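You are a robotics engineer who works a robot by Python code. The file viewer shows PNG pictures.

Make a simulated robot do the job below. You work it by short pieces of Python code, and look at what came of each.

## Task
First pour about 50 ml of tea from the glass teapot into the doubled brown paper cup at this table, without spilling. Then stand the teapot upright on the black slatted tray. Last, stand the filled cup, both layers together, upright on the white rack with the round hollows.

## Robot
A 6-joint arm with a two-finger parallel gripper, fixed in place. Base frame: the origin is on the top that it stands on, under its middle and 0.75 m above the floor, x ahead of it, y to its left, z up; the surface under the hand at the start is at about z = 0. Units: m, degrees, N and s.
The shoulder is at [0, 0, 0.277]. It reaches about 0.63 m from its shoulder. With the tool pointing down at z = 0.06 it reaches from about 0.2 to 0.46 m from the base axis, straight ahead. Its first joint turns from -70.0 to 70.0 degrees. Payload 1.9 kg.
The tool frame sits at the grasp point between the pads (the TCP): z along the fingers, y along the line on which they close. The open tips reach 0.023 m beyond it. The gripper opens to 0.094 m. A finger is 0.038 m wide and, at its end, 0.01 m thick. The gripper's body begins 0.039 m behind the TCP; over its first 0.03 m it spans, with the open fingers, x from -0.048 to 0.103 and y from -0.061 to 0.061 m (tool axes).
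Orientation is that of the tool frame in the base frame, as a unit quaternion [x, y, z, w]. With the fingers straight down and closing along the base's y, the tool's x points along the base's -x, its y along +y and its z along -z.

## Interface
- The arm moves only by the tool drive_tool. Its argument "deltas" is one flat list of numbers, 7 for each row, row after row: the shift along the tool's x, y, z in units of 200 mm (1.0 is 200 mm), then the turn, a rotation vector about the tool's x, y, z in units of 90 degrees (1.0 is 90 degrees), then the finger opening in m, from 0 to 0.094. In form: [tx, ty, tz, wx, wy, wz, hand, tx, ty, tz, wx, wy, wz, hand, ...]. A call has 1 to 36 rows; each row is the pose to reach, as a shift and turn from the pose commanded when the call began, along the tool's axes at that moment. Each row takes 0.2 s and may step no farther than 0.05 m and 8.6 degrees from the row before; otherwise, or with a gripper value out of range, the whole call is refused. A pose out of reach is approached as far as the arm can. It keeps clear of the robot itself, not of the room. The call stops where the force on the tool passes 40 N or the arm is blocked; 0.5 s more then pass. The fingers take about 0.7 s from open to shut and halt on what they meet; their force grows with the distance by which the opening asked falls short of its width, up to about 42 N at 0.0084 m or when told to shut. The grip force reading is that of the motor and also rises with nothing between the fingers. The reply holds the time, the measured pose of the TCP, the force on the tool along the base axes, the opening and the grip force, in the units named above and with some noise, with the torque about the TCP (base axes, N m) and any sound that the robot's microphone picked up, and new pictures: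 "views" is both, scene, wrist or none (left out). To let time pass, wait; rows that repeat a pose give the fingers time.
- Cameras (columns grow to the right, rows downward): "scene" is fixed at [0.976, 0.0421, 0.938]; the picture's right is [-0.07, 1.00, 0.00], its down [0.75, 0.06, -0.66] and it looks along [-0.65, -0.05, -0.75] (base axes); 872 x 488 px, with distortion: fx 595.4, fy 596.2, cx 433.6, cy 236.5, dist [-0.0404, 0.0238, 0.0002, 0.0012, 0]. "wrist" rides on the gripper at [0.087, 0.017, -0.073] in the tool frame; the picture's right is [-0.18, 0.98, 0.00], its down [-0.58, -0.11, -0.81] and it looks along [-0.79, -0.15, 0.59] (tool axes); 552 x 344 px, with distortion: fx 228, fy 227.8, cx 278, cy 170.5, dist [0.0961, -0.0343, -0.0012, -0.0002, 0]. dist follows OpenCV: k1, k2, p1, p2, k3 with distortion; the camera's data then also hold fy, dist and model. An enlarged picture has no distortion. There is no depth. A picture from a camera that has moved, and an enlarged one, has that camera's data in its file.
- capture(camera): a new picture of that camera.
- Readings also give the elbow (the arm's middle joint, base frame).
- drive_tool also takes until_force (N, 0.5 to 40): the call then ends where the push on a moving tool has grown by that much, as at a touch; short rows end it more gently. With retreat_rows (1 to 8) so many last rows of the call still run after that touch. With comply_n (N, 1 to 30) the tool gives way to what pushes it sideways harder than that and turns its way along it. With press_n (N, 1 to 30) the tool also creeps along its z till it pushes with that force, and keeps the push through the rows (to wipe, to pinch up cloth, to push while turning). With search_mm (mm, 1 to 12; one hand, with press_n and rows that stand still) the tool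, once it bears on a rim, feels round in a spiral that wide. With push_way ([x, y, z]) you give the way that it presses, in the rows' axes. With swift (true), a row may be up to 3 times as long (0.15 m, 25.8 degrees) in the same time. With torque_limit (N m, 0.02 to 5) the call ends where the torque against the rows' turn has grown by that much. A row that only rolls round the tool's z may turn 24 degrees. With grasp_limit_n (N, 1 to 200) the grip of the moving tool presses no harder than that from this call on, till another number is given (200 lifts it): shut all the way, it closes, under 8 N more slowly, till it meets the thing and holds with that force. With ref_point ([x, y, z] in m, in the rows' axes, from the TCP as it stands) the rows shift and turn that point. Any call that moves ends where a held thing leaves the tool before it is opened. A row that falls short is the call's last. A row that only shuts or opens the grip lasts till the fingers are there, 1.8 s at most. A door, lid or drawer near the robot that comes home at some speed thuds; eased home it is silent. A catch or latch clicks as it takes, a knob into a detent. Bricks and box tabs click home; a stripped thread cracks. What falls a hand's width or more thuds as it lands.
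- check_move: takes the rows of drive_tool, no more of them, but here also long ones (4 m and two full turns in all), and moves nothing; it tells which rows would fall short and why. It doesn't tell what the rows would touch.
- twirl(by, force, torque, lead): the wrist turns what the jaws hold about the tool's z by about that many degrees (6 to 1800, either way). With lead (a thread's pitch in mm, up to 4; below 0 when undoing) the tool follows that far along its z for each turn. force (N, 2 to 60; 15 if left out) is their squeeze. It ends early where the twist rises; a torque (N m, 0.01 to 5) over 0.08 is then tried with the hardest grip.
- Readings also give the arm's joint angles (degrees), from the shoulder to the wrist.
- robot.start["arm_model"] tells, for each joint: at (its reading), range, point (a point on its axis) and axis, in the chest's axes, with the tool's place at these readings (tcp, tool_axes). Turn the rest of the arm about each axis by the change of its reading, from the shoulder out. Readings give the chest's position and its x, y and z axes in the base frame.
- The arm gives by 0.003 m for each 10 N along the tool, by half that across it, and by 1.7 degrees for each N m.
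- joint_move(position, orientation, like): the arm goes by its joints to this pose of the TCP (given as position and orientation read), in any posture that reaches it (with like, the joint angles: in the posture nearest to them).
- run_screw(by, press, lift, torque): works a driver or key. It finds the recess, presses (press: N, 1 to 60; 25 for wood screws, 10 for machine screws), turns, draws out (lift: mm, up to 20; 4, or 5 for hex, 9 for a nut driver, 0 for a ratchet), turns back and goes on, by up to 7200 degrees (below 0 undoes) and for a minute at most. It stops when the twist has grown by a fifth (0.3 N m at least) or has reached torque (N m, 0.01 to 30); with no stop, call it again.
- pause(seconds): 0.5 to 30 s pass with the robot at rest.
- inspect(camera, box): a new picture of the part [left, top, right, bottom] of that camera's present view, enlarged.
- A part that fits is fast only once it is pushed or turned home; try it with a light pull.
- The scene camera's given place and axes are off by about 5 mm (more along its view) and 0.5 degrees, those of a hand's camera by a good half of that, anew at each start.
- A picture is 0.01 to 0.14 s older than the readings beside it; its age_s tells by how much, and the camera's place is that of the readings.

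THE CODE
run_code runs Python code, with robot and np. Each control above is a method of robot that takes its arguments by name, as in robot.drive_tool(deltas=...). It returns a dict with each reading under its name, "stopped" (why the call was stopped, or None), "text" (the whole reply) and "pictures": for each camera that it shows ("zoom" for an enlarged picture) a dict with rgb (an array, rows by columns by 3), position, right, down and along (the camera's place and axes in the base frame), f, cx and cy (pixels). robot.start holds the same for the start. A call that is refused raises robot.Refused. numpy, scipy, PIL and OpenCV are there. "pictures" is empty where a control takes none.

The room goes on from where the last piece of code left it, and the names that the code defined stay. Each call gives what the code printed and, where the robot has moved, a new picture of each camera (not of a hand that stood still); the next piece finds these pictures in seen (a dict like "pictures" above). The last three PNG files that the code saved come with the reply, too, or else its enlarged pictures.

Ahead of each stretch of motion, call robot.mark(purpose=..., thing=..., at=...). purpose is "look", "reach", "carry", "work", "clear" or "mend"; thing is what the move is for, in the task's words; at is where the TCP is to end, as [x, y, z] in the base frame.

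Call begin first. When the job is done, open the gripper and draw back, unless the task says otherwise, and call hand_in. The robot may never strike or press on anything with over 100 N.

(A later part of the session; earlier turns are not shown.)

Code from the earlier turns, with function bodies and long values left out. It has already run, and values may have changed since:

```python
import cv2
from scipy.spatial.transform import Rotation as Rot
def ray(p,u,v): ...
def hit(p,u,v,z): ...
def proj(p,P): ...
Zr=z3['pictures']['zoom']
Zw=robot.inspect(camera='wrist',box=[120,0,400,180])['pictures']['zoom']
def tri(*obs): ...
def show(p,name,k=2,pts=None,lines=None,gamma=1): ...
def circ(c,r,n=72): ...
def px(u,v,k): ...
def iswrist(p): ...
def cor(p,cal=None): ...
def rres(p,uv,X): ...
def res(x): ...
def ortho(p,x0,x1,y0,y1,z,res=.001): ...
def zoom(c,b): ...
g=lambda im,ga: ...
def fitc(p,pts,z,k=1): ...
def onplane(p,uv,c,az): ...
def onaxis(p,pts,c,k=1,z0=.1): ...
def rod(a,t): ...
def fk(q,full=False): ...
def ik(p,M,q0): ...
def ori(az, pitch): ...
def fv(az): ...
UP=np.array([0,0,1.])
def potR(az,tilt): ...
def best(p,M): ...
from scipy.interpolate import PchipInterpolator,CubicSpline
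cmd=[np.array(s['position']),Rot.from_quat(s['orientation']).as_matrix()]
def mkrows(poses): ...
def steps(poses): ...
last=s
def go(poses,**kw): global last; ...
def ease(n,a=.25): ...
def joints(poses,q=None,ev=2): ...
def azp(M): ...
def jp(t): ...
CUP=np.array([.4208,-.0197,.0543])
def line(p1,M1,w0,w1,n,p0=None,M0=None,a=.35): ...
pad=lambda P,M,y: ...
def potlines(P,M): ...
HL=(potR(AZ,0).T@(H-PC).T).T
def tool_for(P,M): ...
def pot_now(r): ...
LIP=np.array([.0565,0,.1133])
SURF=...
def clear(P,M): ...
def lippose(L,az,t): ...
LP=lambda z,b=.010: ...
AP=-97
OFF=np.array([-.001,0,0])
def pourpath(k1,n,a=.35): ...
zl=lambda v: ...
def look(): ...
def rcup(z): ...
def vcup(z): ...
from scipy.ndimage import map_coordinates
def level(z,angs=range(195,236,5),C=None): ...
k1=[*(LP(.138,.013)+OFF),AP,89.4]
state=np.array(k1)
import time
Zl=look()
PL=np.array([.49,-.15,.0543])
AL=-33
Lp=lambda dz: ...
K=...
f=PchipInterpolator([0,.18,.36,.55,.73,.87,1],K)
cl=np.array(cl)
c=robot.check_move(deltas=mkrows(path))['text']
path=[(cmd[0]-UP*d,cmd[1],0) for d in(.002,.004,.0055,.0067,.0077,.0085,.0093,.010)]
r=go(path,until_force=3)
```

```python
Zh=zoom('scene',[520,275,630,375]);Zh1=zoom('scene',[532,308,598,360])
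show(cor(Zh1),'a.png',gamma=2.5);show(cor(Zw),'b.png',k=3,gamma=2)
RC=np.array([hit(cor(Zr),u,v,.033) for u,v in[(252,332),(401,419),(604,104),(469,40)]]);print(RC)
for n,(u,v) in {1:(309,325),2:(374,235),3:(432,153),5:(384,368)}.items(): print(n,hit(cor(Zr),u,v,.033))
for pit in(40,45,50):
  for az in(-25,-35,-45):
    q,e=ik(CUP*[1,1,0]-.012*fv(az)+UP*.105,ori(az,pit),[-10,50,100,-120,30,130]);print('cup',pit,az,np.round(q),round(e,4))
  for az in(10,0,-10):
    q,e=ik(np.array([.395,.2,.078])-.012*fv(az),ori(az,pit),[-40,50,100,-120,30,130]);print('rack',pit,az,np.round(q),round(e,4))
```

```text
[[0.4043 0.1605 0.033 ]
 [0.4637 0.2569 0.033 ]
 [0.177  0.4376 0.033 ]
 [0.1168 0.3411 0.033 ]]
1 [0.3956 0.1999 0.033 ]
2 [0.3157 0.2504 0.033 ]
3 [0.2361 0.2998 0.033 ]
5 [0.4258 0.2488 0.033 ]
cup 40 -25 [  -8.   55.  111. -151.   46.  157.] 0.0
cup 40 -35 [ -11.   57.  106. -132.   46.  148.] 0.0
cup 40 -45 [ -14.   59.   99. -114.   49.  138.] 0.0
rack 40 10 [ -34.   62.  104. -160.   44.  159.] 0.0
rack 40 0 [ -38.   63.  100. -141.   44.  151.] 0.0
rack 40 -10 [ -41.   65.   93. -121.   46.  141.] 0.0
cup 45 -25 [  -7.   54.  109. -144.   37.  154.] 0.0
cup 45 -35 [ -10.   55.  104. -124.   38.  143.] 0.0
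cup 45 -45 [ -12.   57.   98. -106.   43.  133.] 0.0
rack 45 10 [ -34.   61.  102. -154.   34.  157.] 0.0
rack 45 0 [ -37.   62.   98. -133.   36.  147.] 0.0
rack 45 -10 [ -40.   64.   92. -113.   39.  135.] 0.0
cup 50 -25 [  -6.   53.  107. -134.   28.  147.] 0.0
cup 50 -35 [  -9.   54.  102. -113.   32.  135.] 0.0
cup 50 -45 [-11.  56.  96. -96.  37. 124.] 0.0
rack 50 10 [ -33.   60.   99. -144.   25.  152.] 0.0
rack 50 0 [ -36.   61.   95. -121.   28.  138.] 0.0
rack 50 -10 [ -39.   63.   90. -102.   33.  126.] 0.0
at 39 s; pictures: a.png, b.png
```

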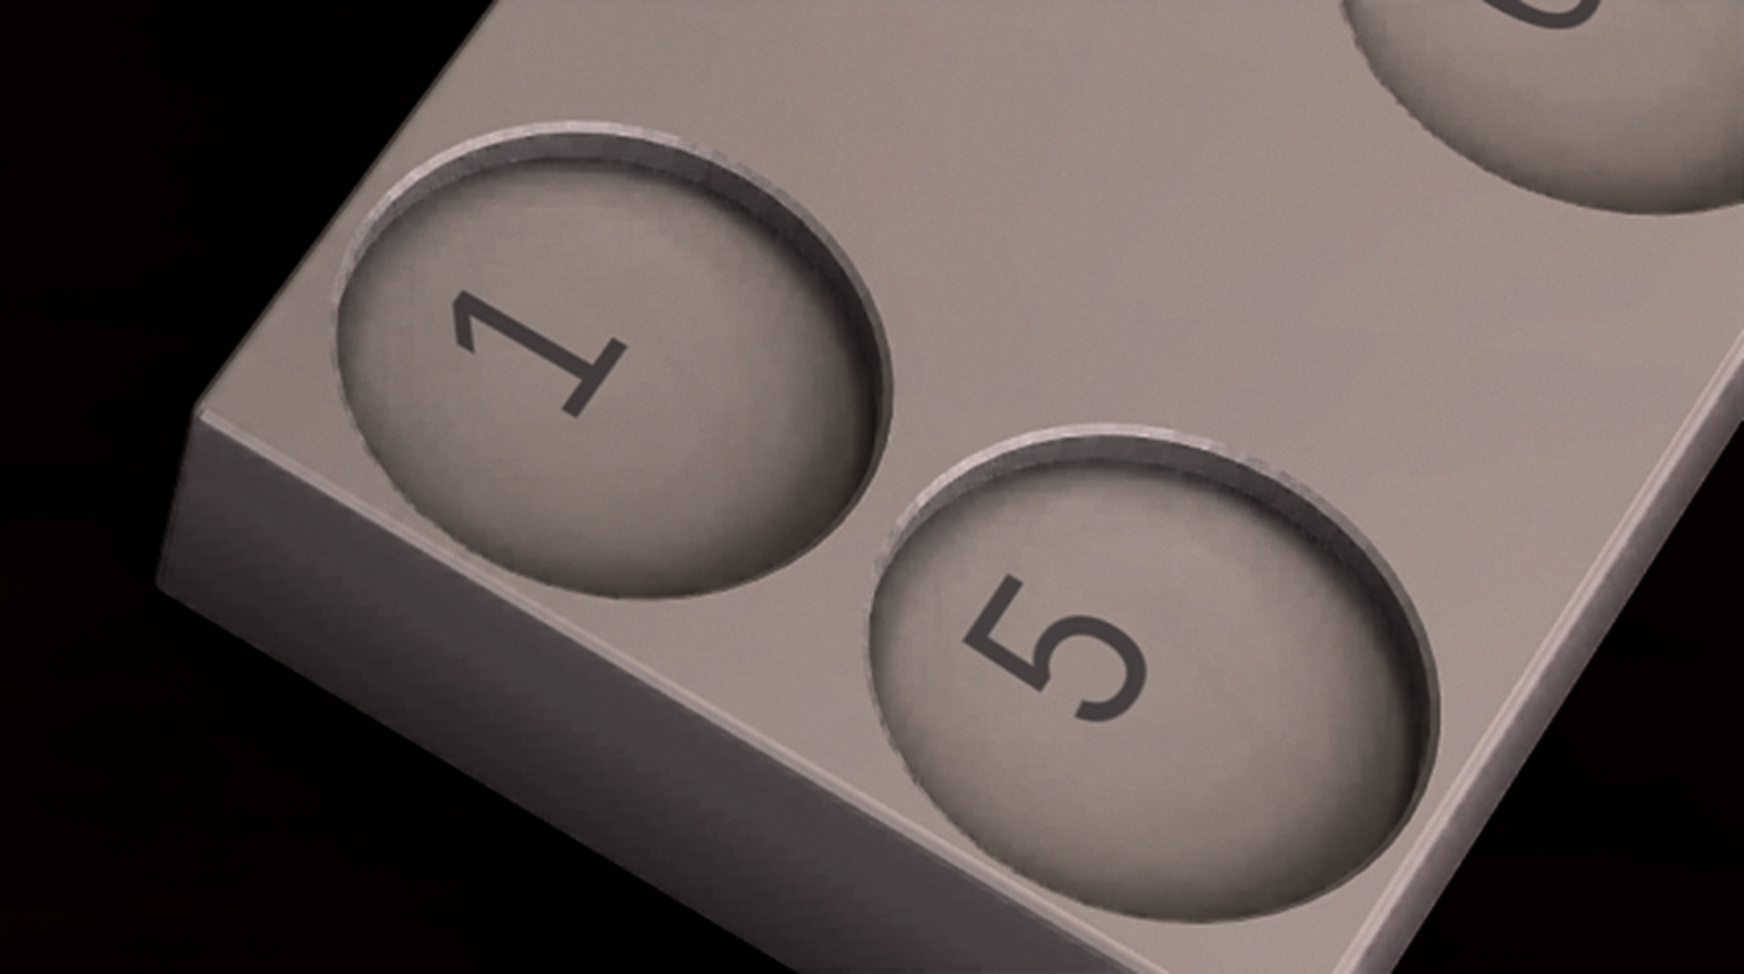

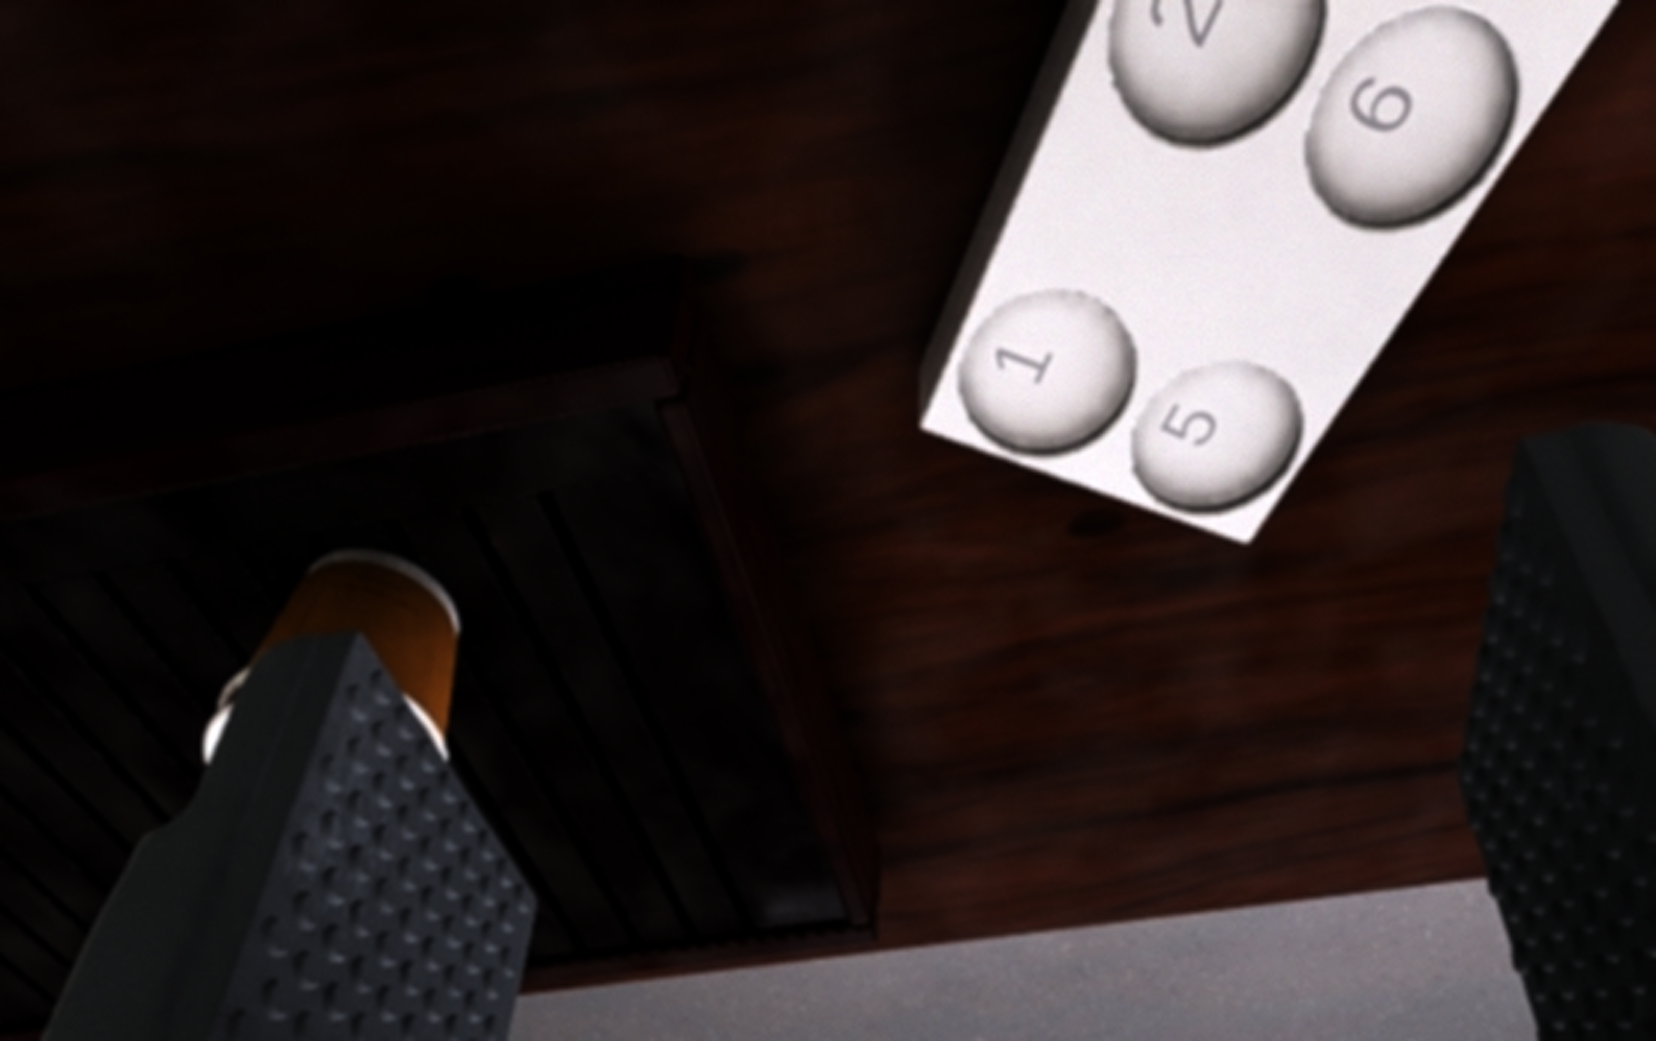

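```python
def boxpts(lo,hi,n=6): return np.stack(np.meshgrid(*[np.linspace(a,b,n) for a,b in zip(lo,hi)]),-1).reshape(-1,3)
def grip_pts(w): return np.vstack([boxpts([-.019,w/2,-.039],[.019,w/2+.014,.023],8),boxpts([-.019,-w/2-.014,-.039],[.019,-w/2,.023],8),boxpts([-.028,-.055,-.1],[.028,.055,-.039],11),boxpts([-.048,-.018,-.1],[-.02,.018,-.05]),boxpts([.07,-.002,-.1],[.115,.04,-.055])])
def gclear(p,M,w,C=None):
    C=CUP if C is None else C
    X=p+grip_pts(w)@M.T
    cup=np.hypot(np.maximum(np.hypot(*(X[:,:2]-C[:2]).T)-.0322,0),np.maximum(X[:,2]-C[2]-.0755,0)).min()
    Pp,Mp=POT;Y=Pp+np.vstack([SURF[::2],HD])@Mp.T
    from scipy.spatial import cKDTree
    return np.round([cup,cKDTree(Y).query(X)[0].min(),X[:,2].min()],3)
HD=CubicSpline(np.arange(10),HL)(np.linspace(0,9,40));POT=pot_now(last)
AC=-35;Mc=ori(AC,45);Pc=CUP*[1,1,0]-.013*fv(AC)+UP*.1065
p0,M0=cmd[0].copy(),cmd[1].copy();pre=Pc-.035*Mc[:,2]
K=np.array([[*p0,0,.035],[*(p0-.04*M0[:,2]),.05,.04],[.385,-.045,.19,.5,.08],[.373,.011,.168,.95,.09],[*pre,1,.09]])
f=PchipInterpolator([0,.2,.48,.78,1],K);rv=Rot.from_matrix(M0.T@Mc).as_rotvec()
path=[(k[:3],M0@Rot.from_rotvec(rv*k[3]).as_matrix(),k[4]) for k in f(ease(17,.22))]
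cl=np.array([gclear(*x) for x in path]);print(cl.T);print(steps(path),gclear(Pc,Mc,.09));joints(path,ev=3)
path=[(p0,M0,.035)]+path
c=robot.check_move(deltas=mkrows(path))['text'];print(c)
if 'every row' in c and cl[:,0].min()>=.008:
    robot.mark(purpose='clear',thing='glass teapot',at=[float(v) for v in p0])
    go(path[:1])
    robot.mark(purpose='reach',thing='doubled brown paper cup',at=[float(v) for v in Pc])
    r=go(path[1:],views='both');r6=r
    Zq6=zoom('wrist',[130,0,420,215]);Zg6=zoom('scene',[290,255,490,390])
    def cuplines(C): return [circ(C,.0239),circ(C+UP*.06,.032),circ(C+UP*.0742,.032)]
    show(cor(Zg6),'b.png',k=2,lines=cuplines(CUP));show(cor(Zq6),'c.png',k=3,lines=cuplines(CUP))
```

```text
[[0.022 0.024 0.025 0.023 0.022 0.025 0.028 0.03  0.029 0.027 0.033 0.035 0.031 0.024 0.016 0.014 0.014]
 [0.007 0.011 0.016 0.021 0.027 0.035 0.043 0.052 0.059 0.067 0.075 0.078 0.075 0.068 0.059 0.054 0.052]
 [0.115 0.123 0.135 0.145 0.151 0.155 0.158 0.159 0.158 0.15  0.14  0.13  0.12  0.108 0.097 0.09  0.089]]
(np.float64(0.018886827785567818), np.float64(2.12144239272689)) [0.009 0.031 0.064]
0 [ 0.423 -0.108  0.146] [  9.  49.  90. -52.  22.  61.] 0.0
3 [ 0.41  -0.099  0.176] [  8.  42.  96. -51.  24.  60.] 0.0
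6 [ 0.391 -0.063  0.189] [  1.  36. 107. -76.  24.  91.] 0.0
9 [ 0.378 -0.015  0.184] [ -10.   36.  114. -101.   32.  121.] 0.0
12 [0.374 0.011 0.162] [ -16.   41.  116. -113.   39.  136.] 0.0
15 [0.389 0.003 0.133] [ -14.   48.  112. -120.   40.  142.] 0.0
16 [0.39  0.002 0.131] [ -13.   48.  112. -121.   40.  142.] 0.0
every row is in reach
time_s: 39.7
position: [0.4245, -0.1092, 0.1444]
orientation: [0.281, 0.924, -0.089, 0.244]
force: [0.4, 0.0, 0.7]
mean force: [0.29, 0.2, -0.59]
moment: [-0.01, 0.01, -0.01]
width: 0.0355
gripper_force: 0.1
joint angles: [9.3, 49.3, 0.0, 89.7, -50.7, 22.1, 59.1]
elbow: [0.208, -0.0349, 0.4256]
joints allow a turn about the tool's z of: [110.0, -230.0]
chest position: [-0.0003, -0.0001, 0.2758]
chest axes: [[1.0, 0.0, 0.0], [0.0, 1.0, 0.0], [0.0, 0.0, 1.0]]
err [ 0.0009 -0.001   0.0006] [ 0.0322  0.1058 -0.0102]
time_s: 44.3
position: [0.3905, 0.0021, 0.1309]
orientation: [0.276, 0.883, -0.116, 0.362]
force: [0.0, -0.8, 0.5]
moment: [-0.01, 0.0, -0.02]
width: 0.0894
gripper_force: 0.0
joint angles: [-13.4, 48.0, 0.0, 111.1, -119.0, 39.3, 140.6]
elbow: [0.201, 0.0515, 0.4278]
joints allow a turn about the tool's z of: [30.0, -310.0]
chest position: [-0.0003, -0.0001, 0.2758]
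chest axes: [[1.0, 0.0, 0.0], [0.0, 1.0, 0.0], [0.0, 0.0, 1.0]]
err [ 0.0006  0.0001 -0.0003] [-0.0499  0.432   0.1653]
at 44 s; pictures: scene, wrist, b.png, c.png
```

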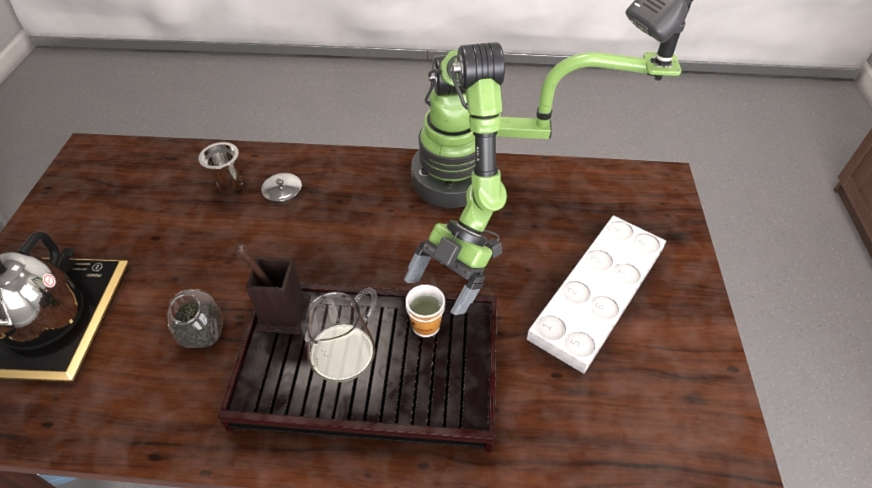

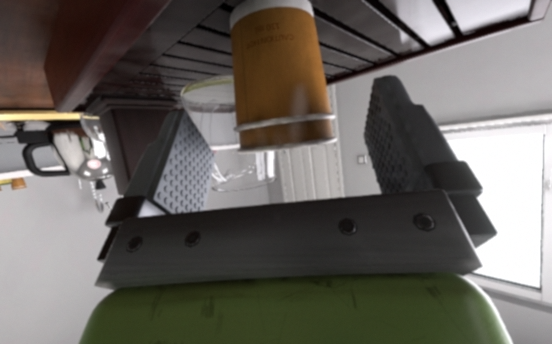

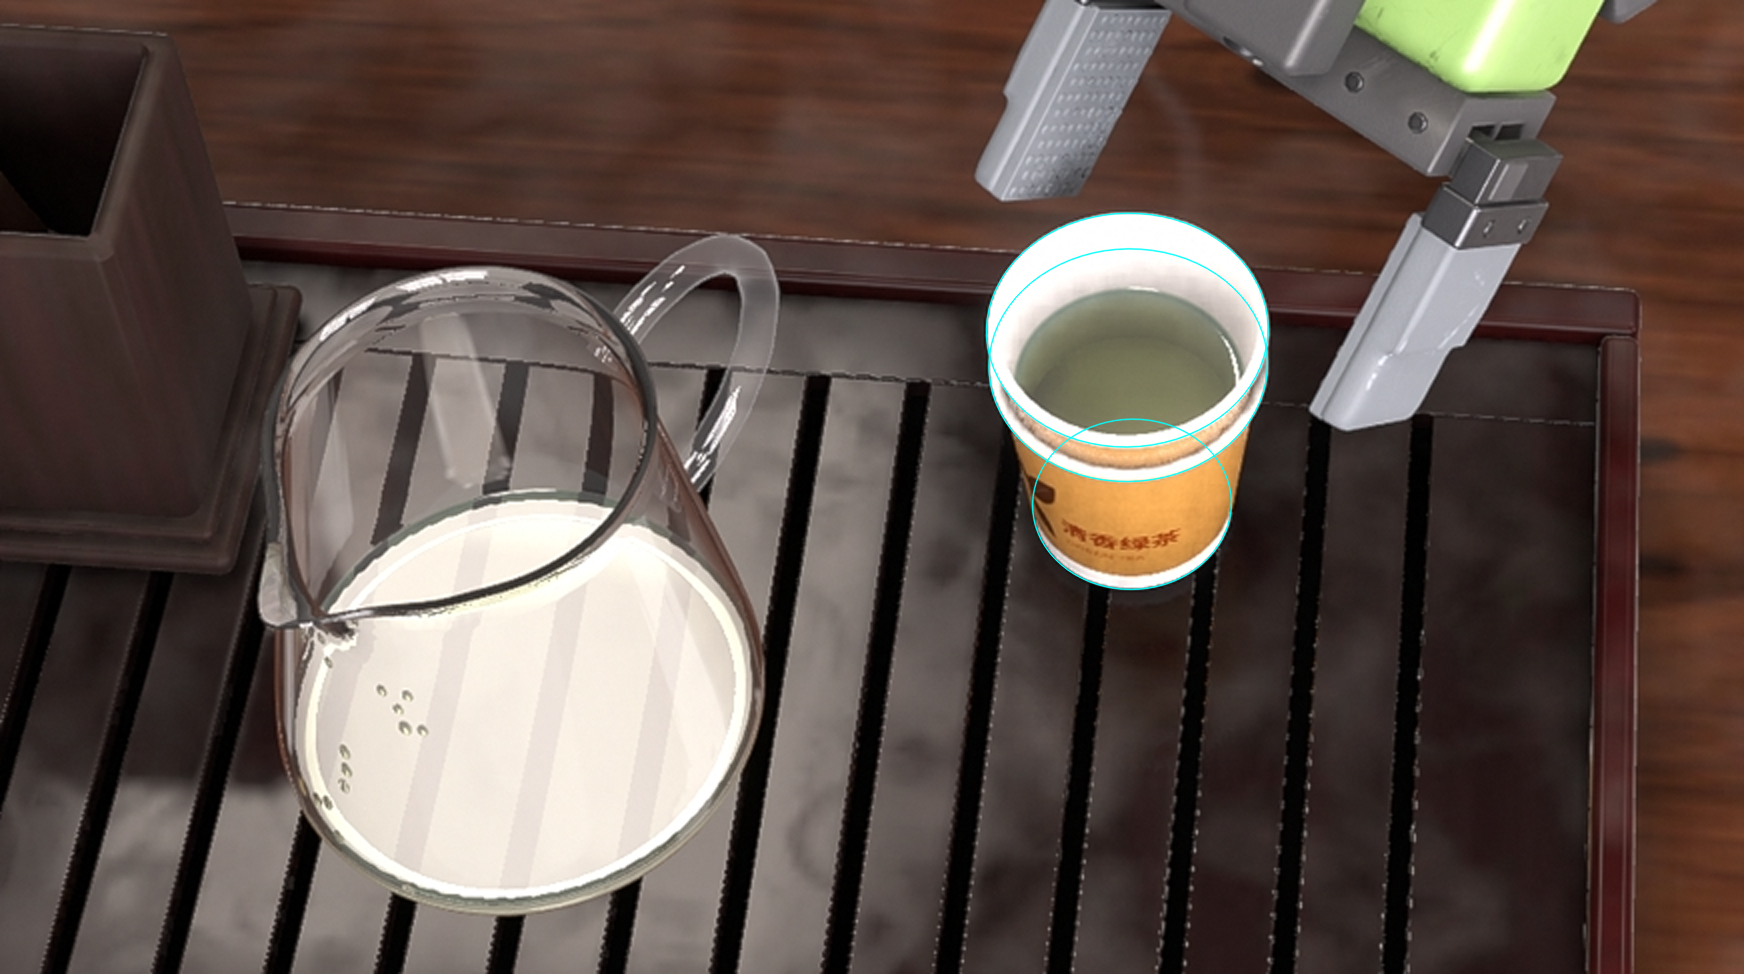

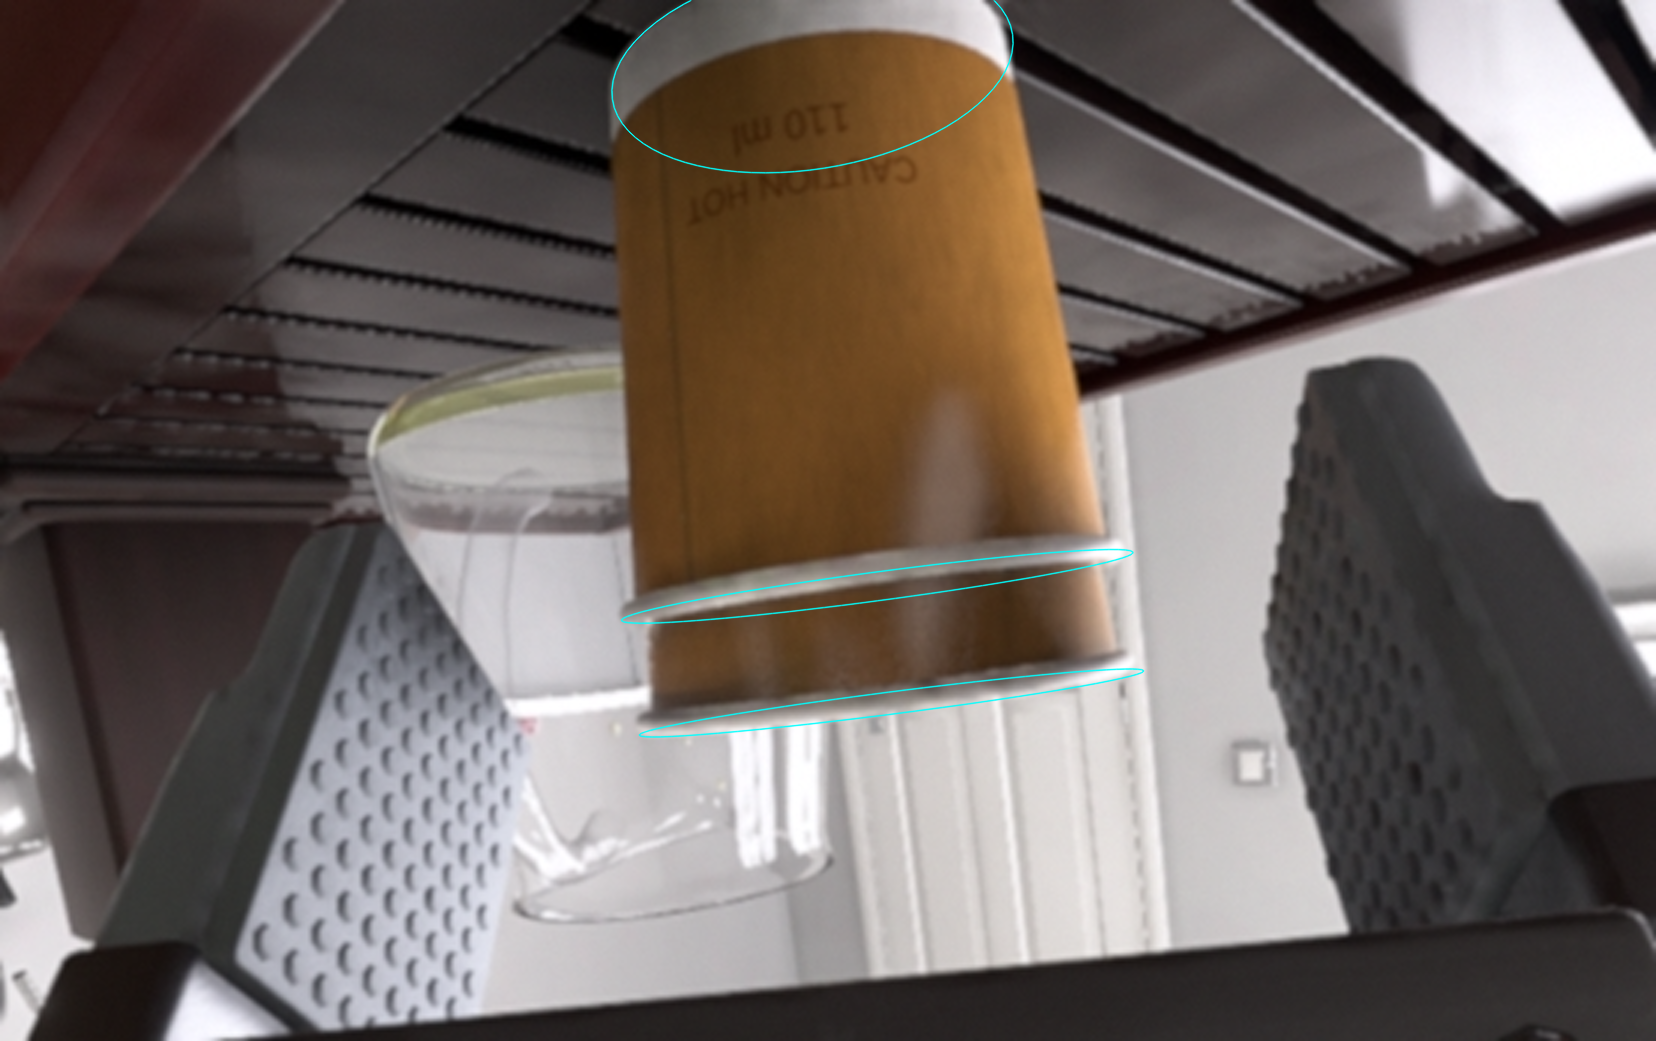

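```python
Pc=CUP*[1,1,0]-.013*fv(AC)+UP*.1057
path=line(Pc,Mc,.09,.078,6)
robot.mark(purpose='reach',thing='doubled brown paper cup',at=[float(v) for v in Pc])
r=go(path+[(Pc,Mc,0.)]*2,grasp_limit_n=3.5,views='both');r7=r
Zq7=zoom('wrist',[130,0,420,215]);Zg7=zoom('scene',[375,265,480,345])
show(cor(Zg7),'b.png',k=2,lines=cuplines(CUP));show(cor(Zq7),'c.png',k=3,lines=cuplines(CUP))
```

```text
time_s: 47.3
position: [0.4109, -0.0118, 0.1068]
orientation: [0.278, 0.881, -0.116, 0.364]
force: [0.2, 0.3, 1.3]
mean force: [-0.16, -0.04, 0.21]
moment: [-0.02, 0.0, -0.03]
width: 0.0625
gripper_force: 4.0
joint angles: [-9.9, 55.0, 0.0, 104.4, -123.4, 38.3, 142.7]
elbow: [0.2221, 0.0396, 0.4028]
joints allow a turn about the tool's z of: [30.0, -310.0]
chest position: [-0.0003, -0.0001, 0.2758]
chest axes: [[1.0, 0.0, 0.0], [0.0, 1.0, 0.0], [0.0, 0.0, 1.0]]
err [0.0007 0.0004 0.0011] [-0.0563  0.1202 -0.0739]
at 47 s; pictures: scene, wrist, b.png, c.png
```

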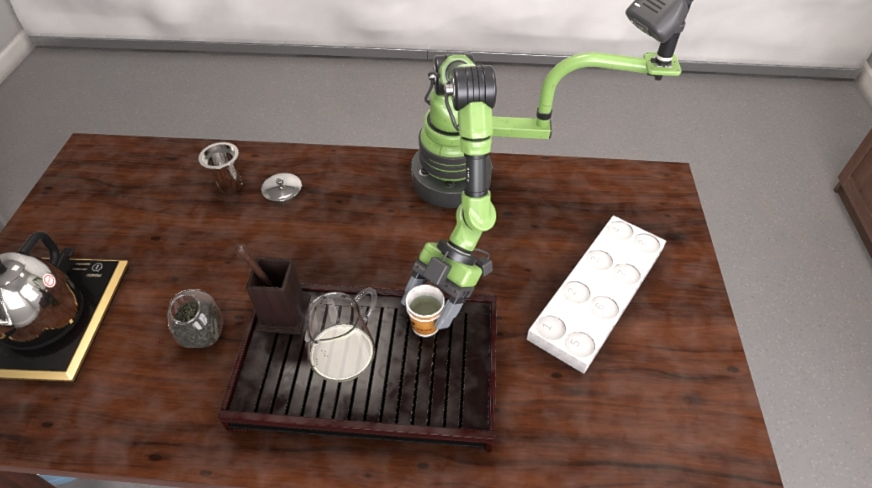

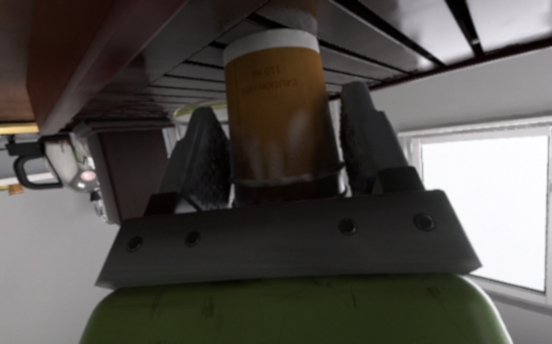

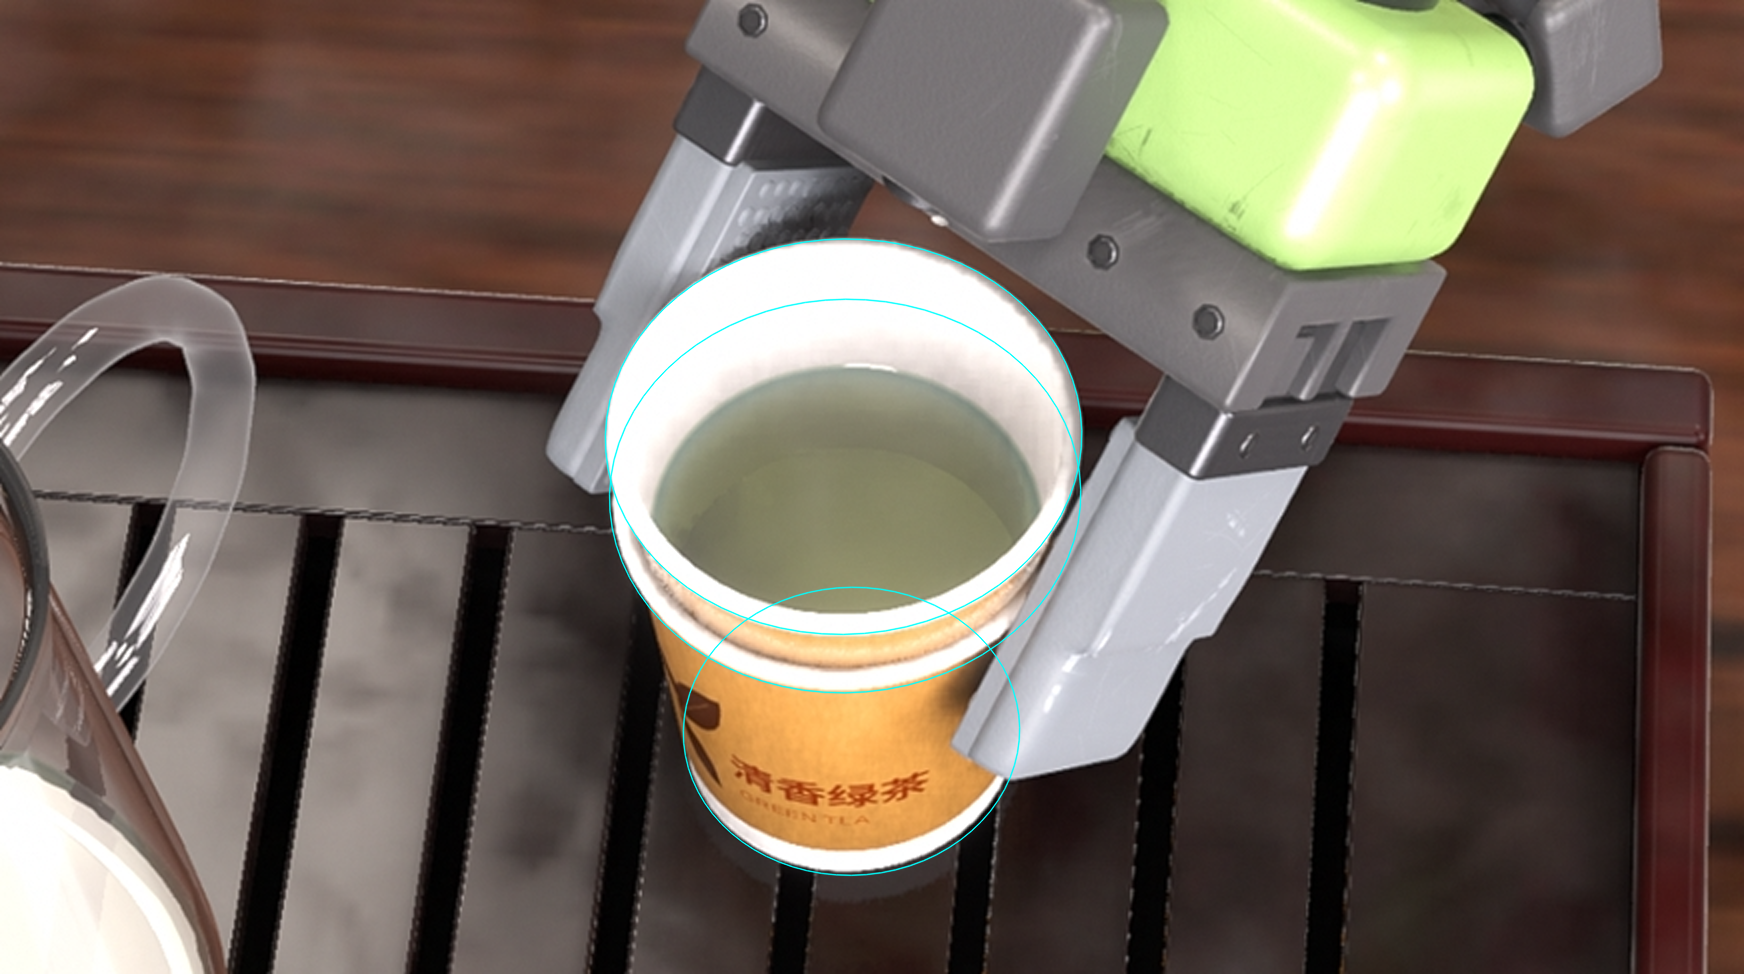

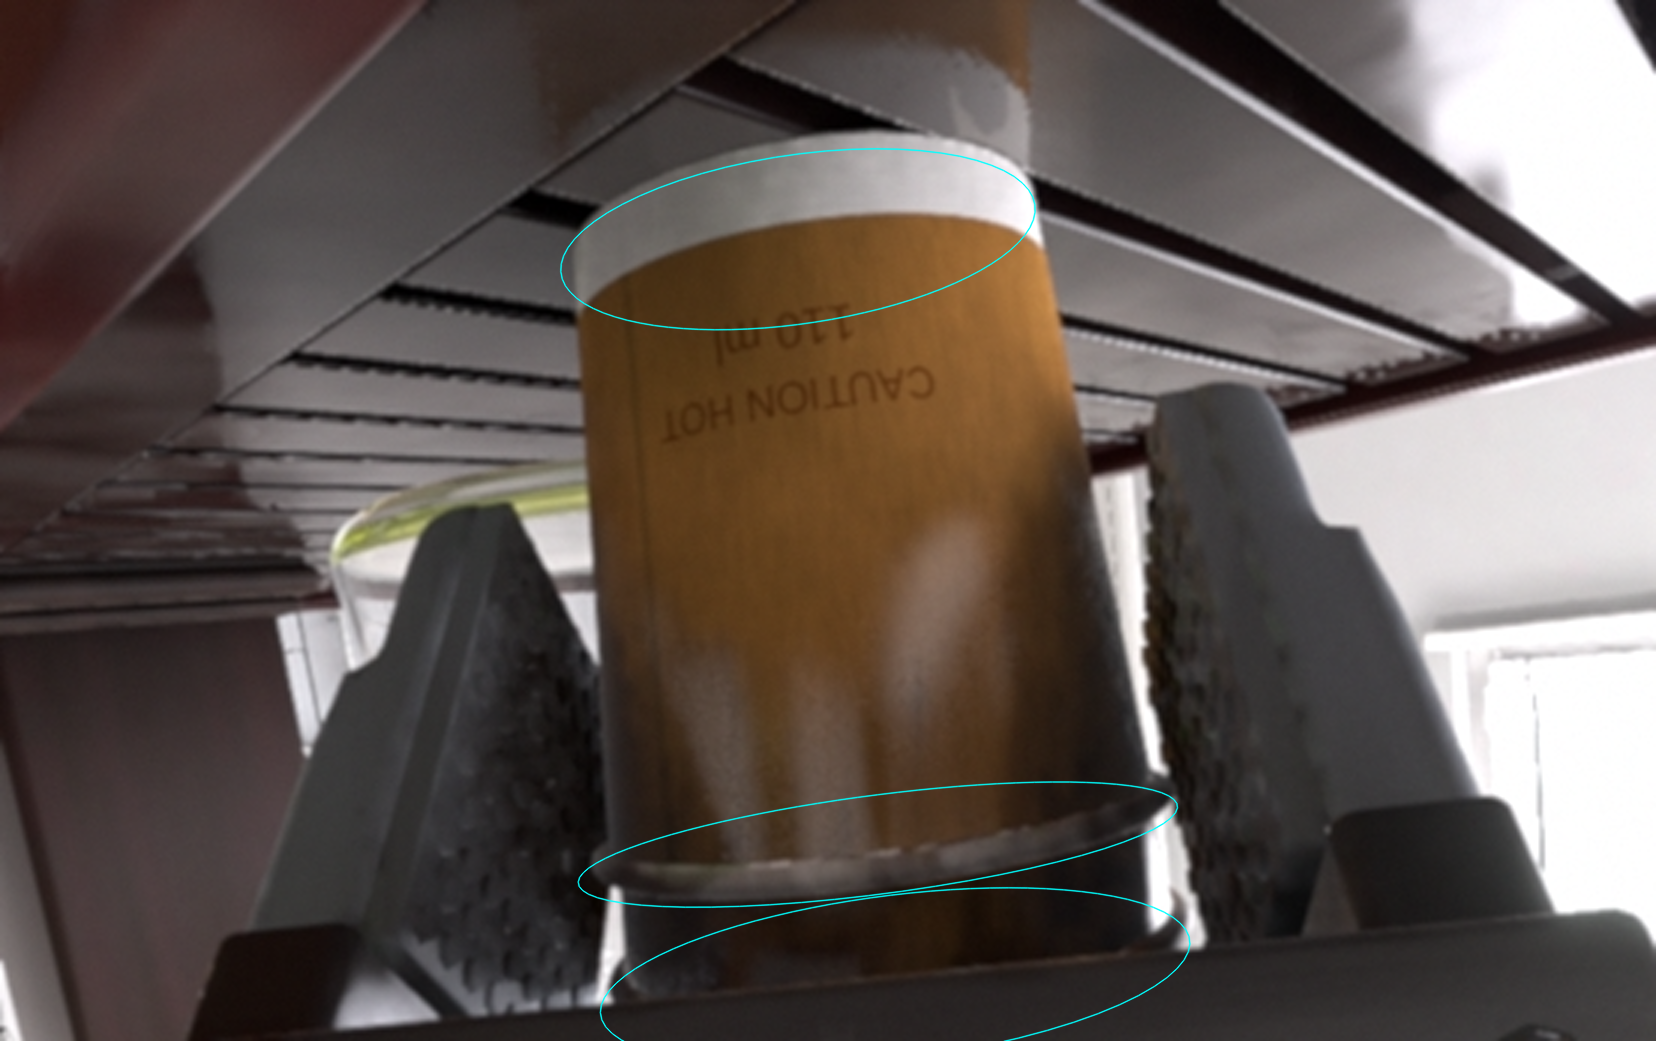

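```python
top=[(331,330),(370,213),(460,142),(580,120),(720,152),(830,238),(893,385),(860,503),(760,581),(640,601),(500,571),(390,480)]
flo=[(365,255),(440,185),(570,157),(700,185),(810,265),(866,360)]
for z in(.031,.033):print('top',z,fitc(Zh1,top,z,2),fitc(Zw,[(958,378),(985,320),(1065,289),(1120,317),(1137,365),(1110,428),(1040,455),(980,430)],z,3))
h=fitc(Zh1,top,.032,2)[0];print('floor',onaxis(Zh1,flo,np.array([h[0],h[1],0]),2,.028))
M7=Rot.from_quat(r7['orientation']).as_matrix();CT=M7.T@(CUP-np.array(r7['position']))
path=line(Pc+UP*.03,Mc,0,0,6,a=.45)
robot.mark(purpose='carry',thing='filled doubled paper cup',at=[float(v) for v in path[-1][0]])
r=go(path,views='both');r8=r
def cupnow(r):
    M=Rot.from_quat(r['orientation']).as_matrix();return np.array(r['position'])+M@CT,M@M7.T
def cuplines2(C,M): return [C+L@M.T for L in cuplines(np.zeros(3))]
Zq8=zoom('wrist',[130,0,420,215]);Zg8=zoom('scene',[375,255,480,340])
show(cor(Zg8),'b.png',k=2,lines=cuplines2(*cupnow(r)));show(cor(Zq8),'c.png',k=3,lines=cuplines2(*cupnow(r)))
```

```text
top 0.031 (array([0.3938, 0.2005, 0.0265]), 0.00018) (array([0.3961, 0.2002, 0.026 ]), 0.00025)
top 0.033 (array([0.3951, 0.2002, 0.0265]), 0.00018) (array([0.395 , 0.2002, 0.0259]), 0.00025)
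floor (array([0.0269, 0.0256]), 0.00018)
time_s: 48.9
position: [0.4117, -0.0113, 0.1356]
orientation: [0.276, 0.882, -0.115, 0.364]
force: [-0.3, 0.5, -0.4]
moment: [0.01, -0.01, 0.02]
width: 0.0625
gripper_force: 4.0
joint angles: [-10.2, 49.3, 0.0, 105.4, -115.5, 36.5, 134.8]
elbow: [0.2095, 0.0361, 0.4285]
joints allow a turn about the tool's z of: [30.0, -300.0]
chest position: [-0.0003, -0.0001, 0.2758]
chest axes: [[1.0, 0.0, 0.0], [0.0, 1.0, 0.0], [0.0, 0.0, 1.0]]
err [ 0.0015  0.0009 -0.0001] [-0.0258  0.1565  0.2017]
at 49 s; pictures: scene, wrist, b.png, c.png
```

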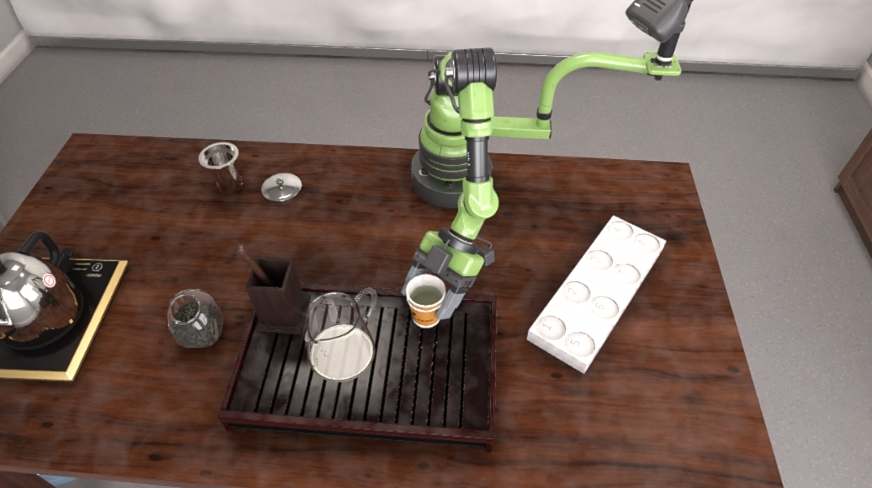

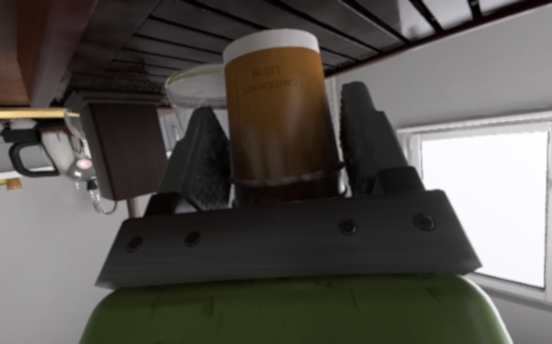

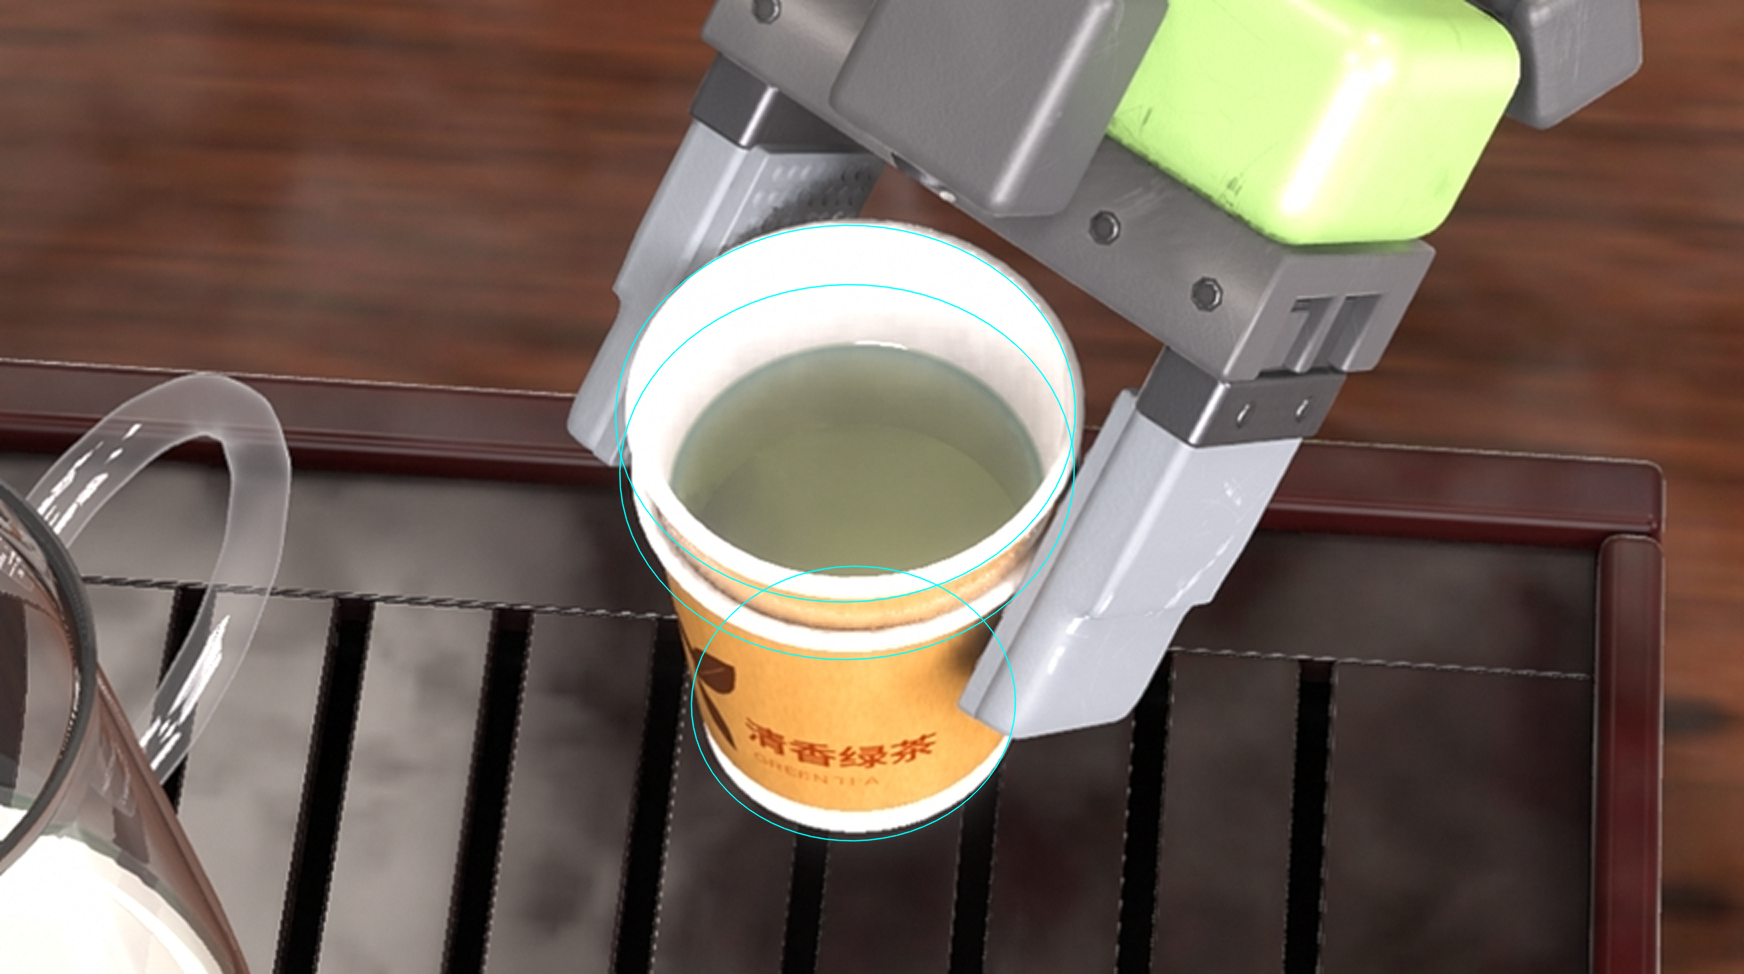

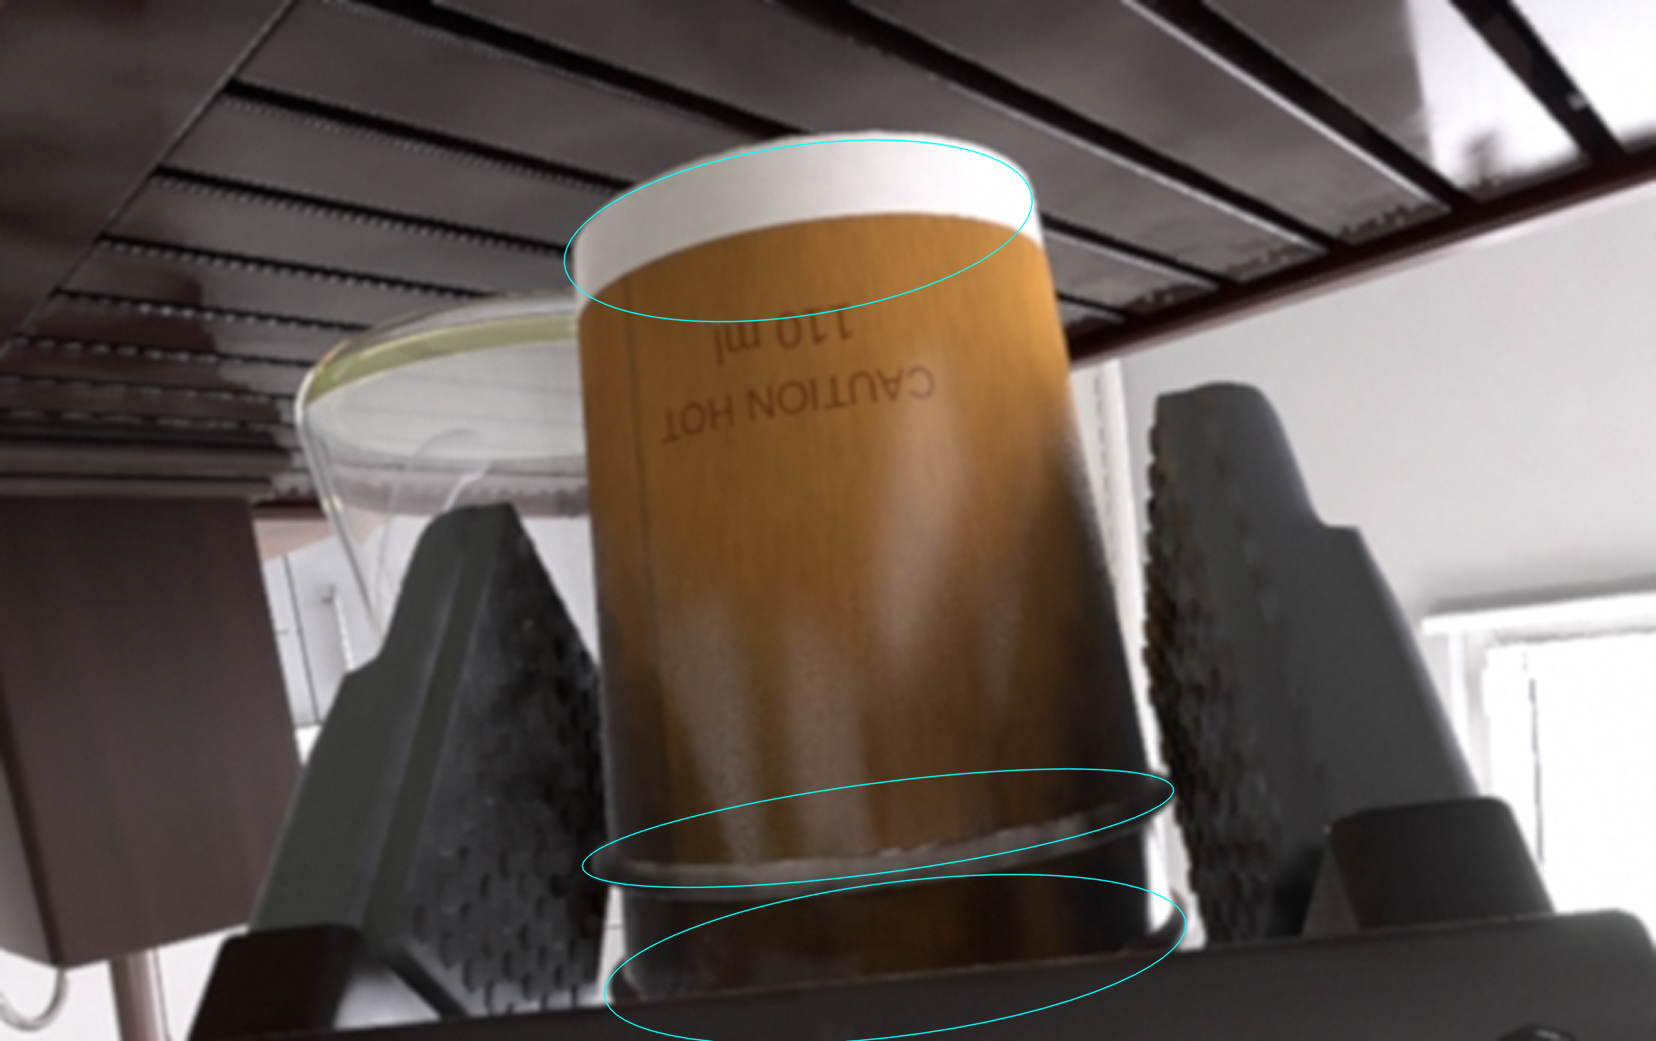

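```python
HO=np.array([.395,.2002,.0277]);AR=2
CT=CT+M7.T@np.array([-.0005,.0004,0])
pe=HO+UP*.0105-ori(AR,45)@CT
K=np.array([[*cmd[0],AC],[.402,.08,.14,-20],[.388,.17,.128,-3],[pe[0]+.0005,pe[1]-.002,.108,AR],[*pe,AR]])
f=PchipInterpolator([0,.33,.66,.85,1],K)
path=[(k[:3],ori(k[3],45),0) for k in f(ease(20,.3))]
print(steps(path));joints(path,ev=3);c=robot.check_move(deltas=mkrows(path))['text'];print(c)
if 'every row' in c:
    robot.mark(purpose='carry',thing='filled doubled paper cup',at=[float(v) for v in pe-UP*.0105])
    r=go(path,views='both');r9=r
    Zq9=zoom('wrist',[190,0,360,106]);Zg9=zoom('scene',[520,280,600,350])
    print(cupnow(r))
    show(cor(Zg9),'b.png',k=2,lines=cuplines2(*cupnow(r))[:1],gamma=1.5);show(cor(Zq9),'c.png',k=3,lines=cuplines2(*cupnow(r))[:1]+[circ([*HO[:2],.033],.0262)],gamma=1.5)
```

```text
(np.float64(0.020693573529234784), np.float64(3.90352084134474))
0 [ 0.41  -0.011  0.136] [ -10.   49.  106. -117.   37.  136.] 0.0
3 [0.408 0.016 0.138] [ -14.   48.  107. -117.   36.  136.] 0.0
6 [0.403 0.071 0.14 ] [ -21.   48.  107. -119.   36.  137.] 0.0
9 [0.395 0.13  0.136] [ -29.   49.  106. -123.   34.  139.] 0.0
12 [0.387 0.179 0.125] [ -34.   52.  103. -128.   33.  141.] 0.0
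15 [0.383 0.199 0.102] [ -36.   57.  101. -132.   33.  145.] 0.0
18 [0.383 0.2   0.091] [ -37.   59.  100. -134.   34.  147.] 0.0
19 [0.383 0.2   0.091] [ -37.   59.  100. -134.   34.  147.] 0.0
every row is in reach
time_s: 53.0
position: [0.3818, 0.203, 0.0904]
orientation: [-0.016, 0.924, 0.006, 0.382]
force: [0.2, -0.7, -1.3]
moment: [-0.03, -0.02, 0.01]
width: 0.0625
gripper_force: 3.5
joint angles: [-37.0, 59.1, 0.0, 99.2, -132.7, 34.2, 145.4]
elbow: [0.1854, 0.1392, 0.385]
joints allow a turn about the tool's z of: [20.0, -320.0]
chest position: [-0.0003, -0.0001, 0.2758]
chest axes: [[1.0, 0.0, 0.0], [0.0, 1.0, 0.0], [0.0, 0.0, 1.0]]
err [-0.0011  0.0026 -0.0003] [-0.0678  0.0765 -0.0429]
(array([0.3938, 0.2027, 0.0379]), array([[ 0.7983, -0.6022,  0.0003],
       [ 0.6022,  0.7983, -0.0009],
       [ 0.0003,  0.0008,  1.    ]]))
at 53 s; pictures: scene, wrist, b.png, c.png
```

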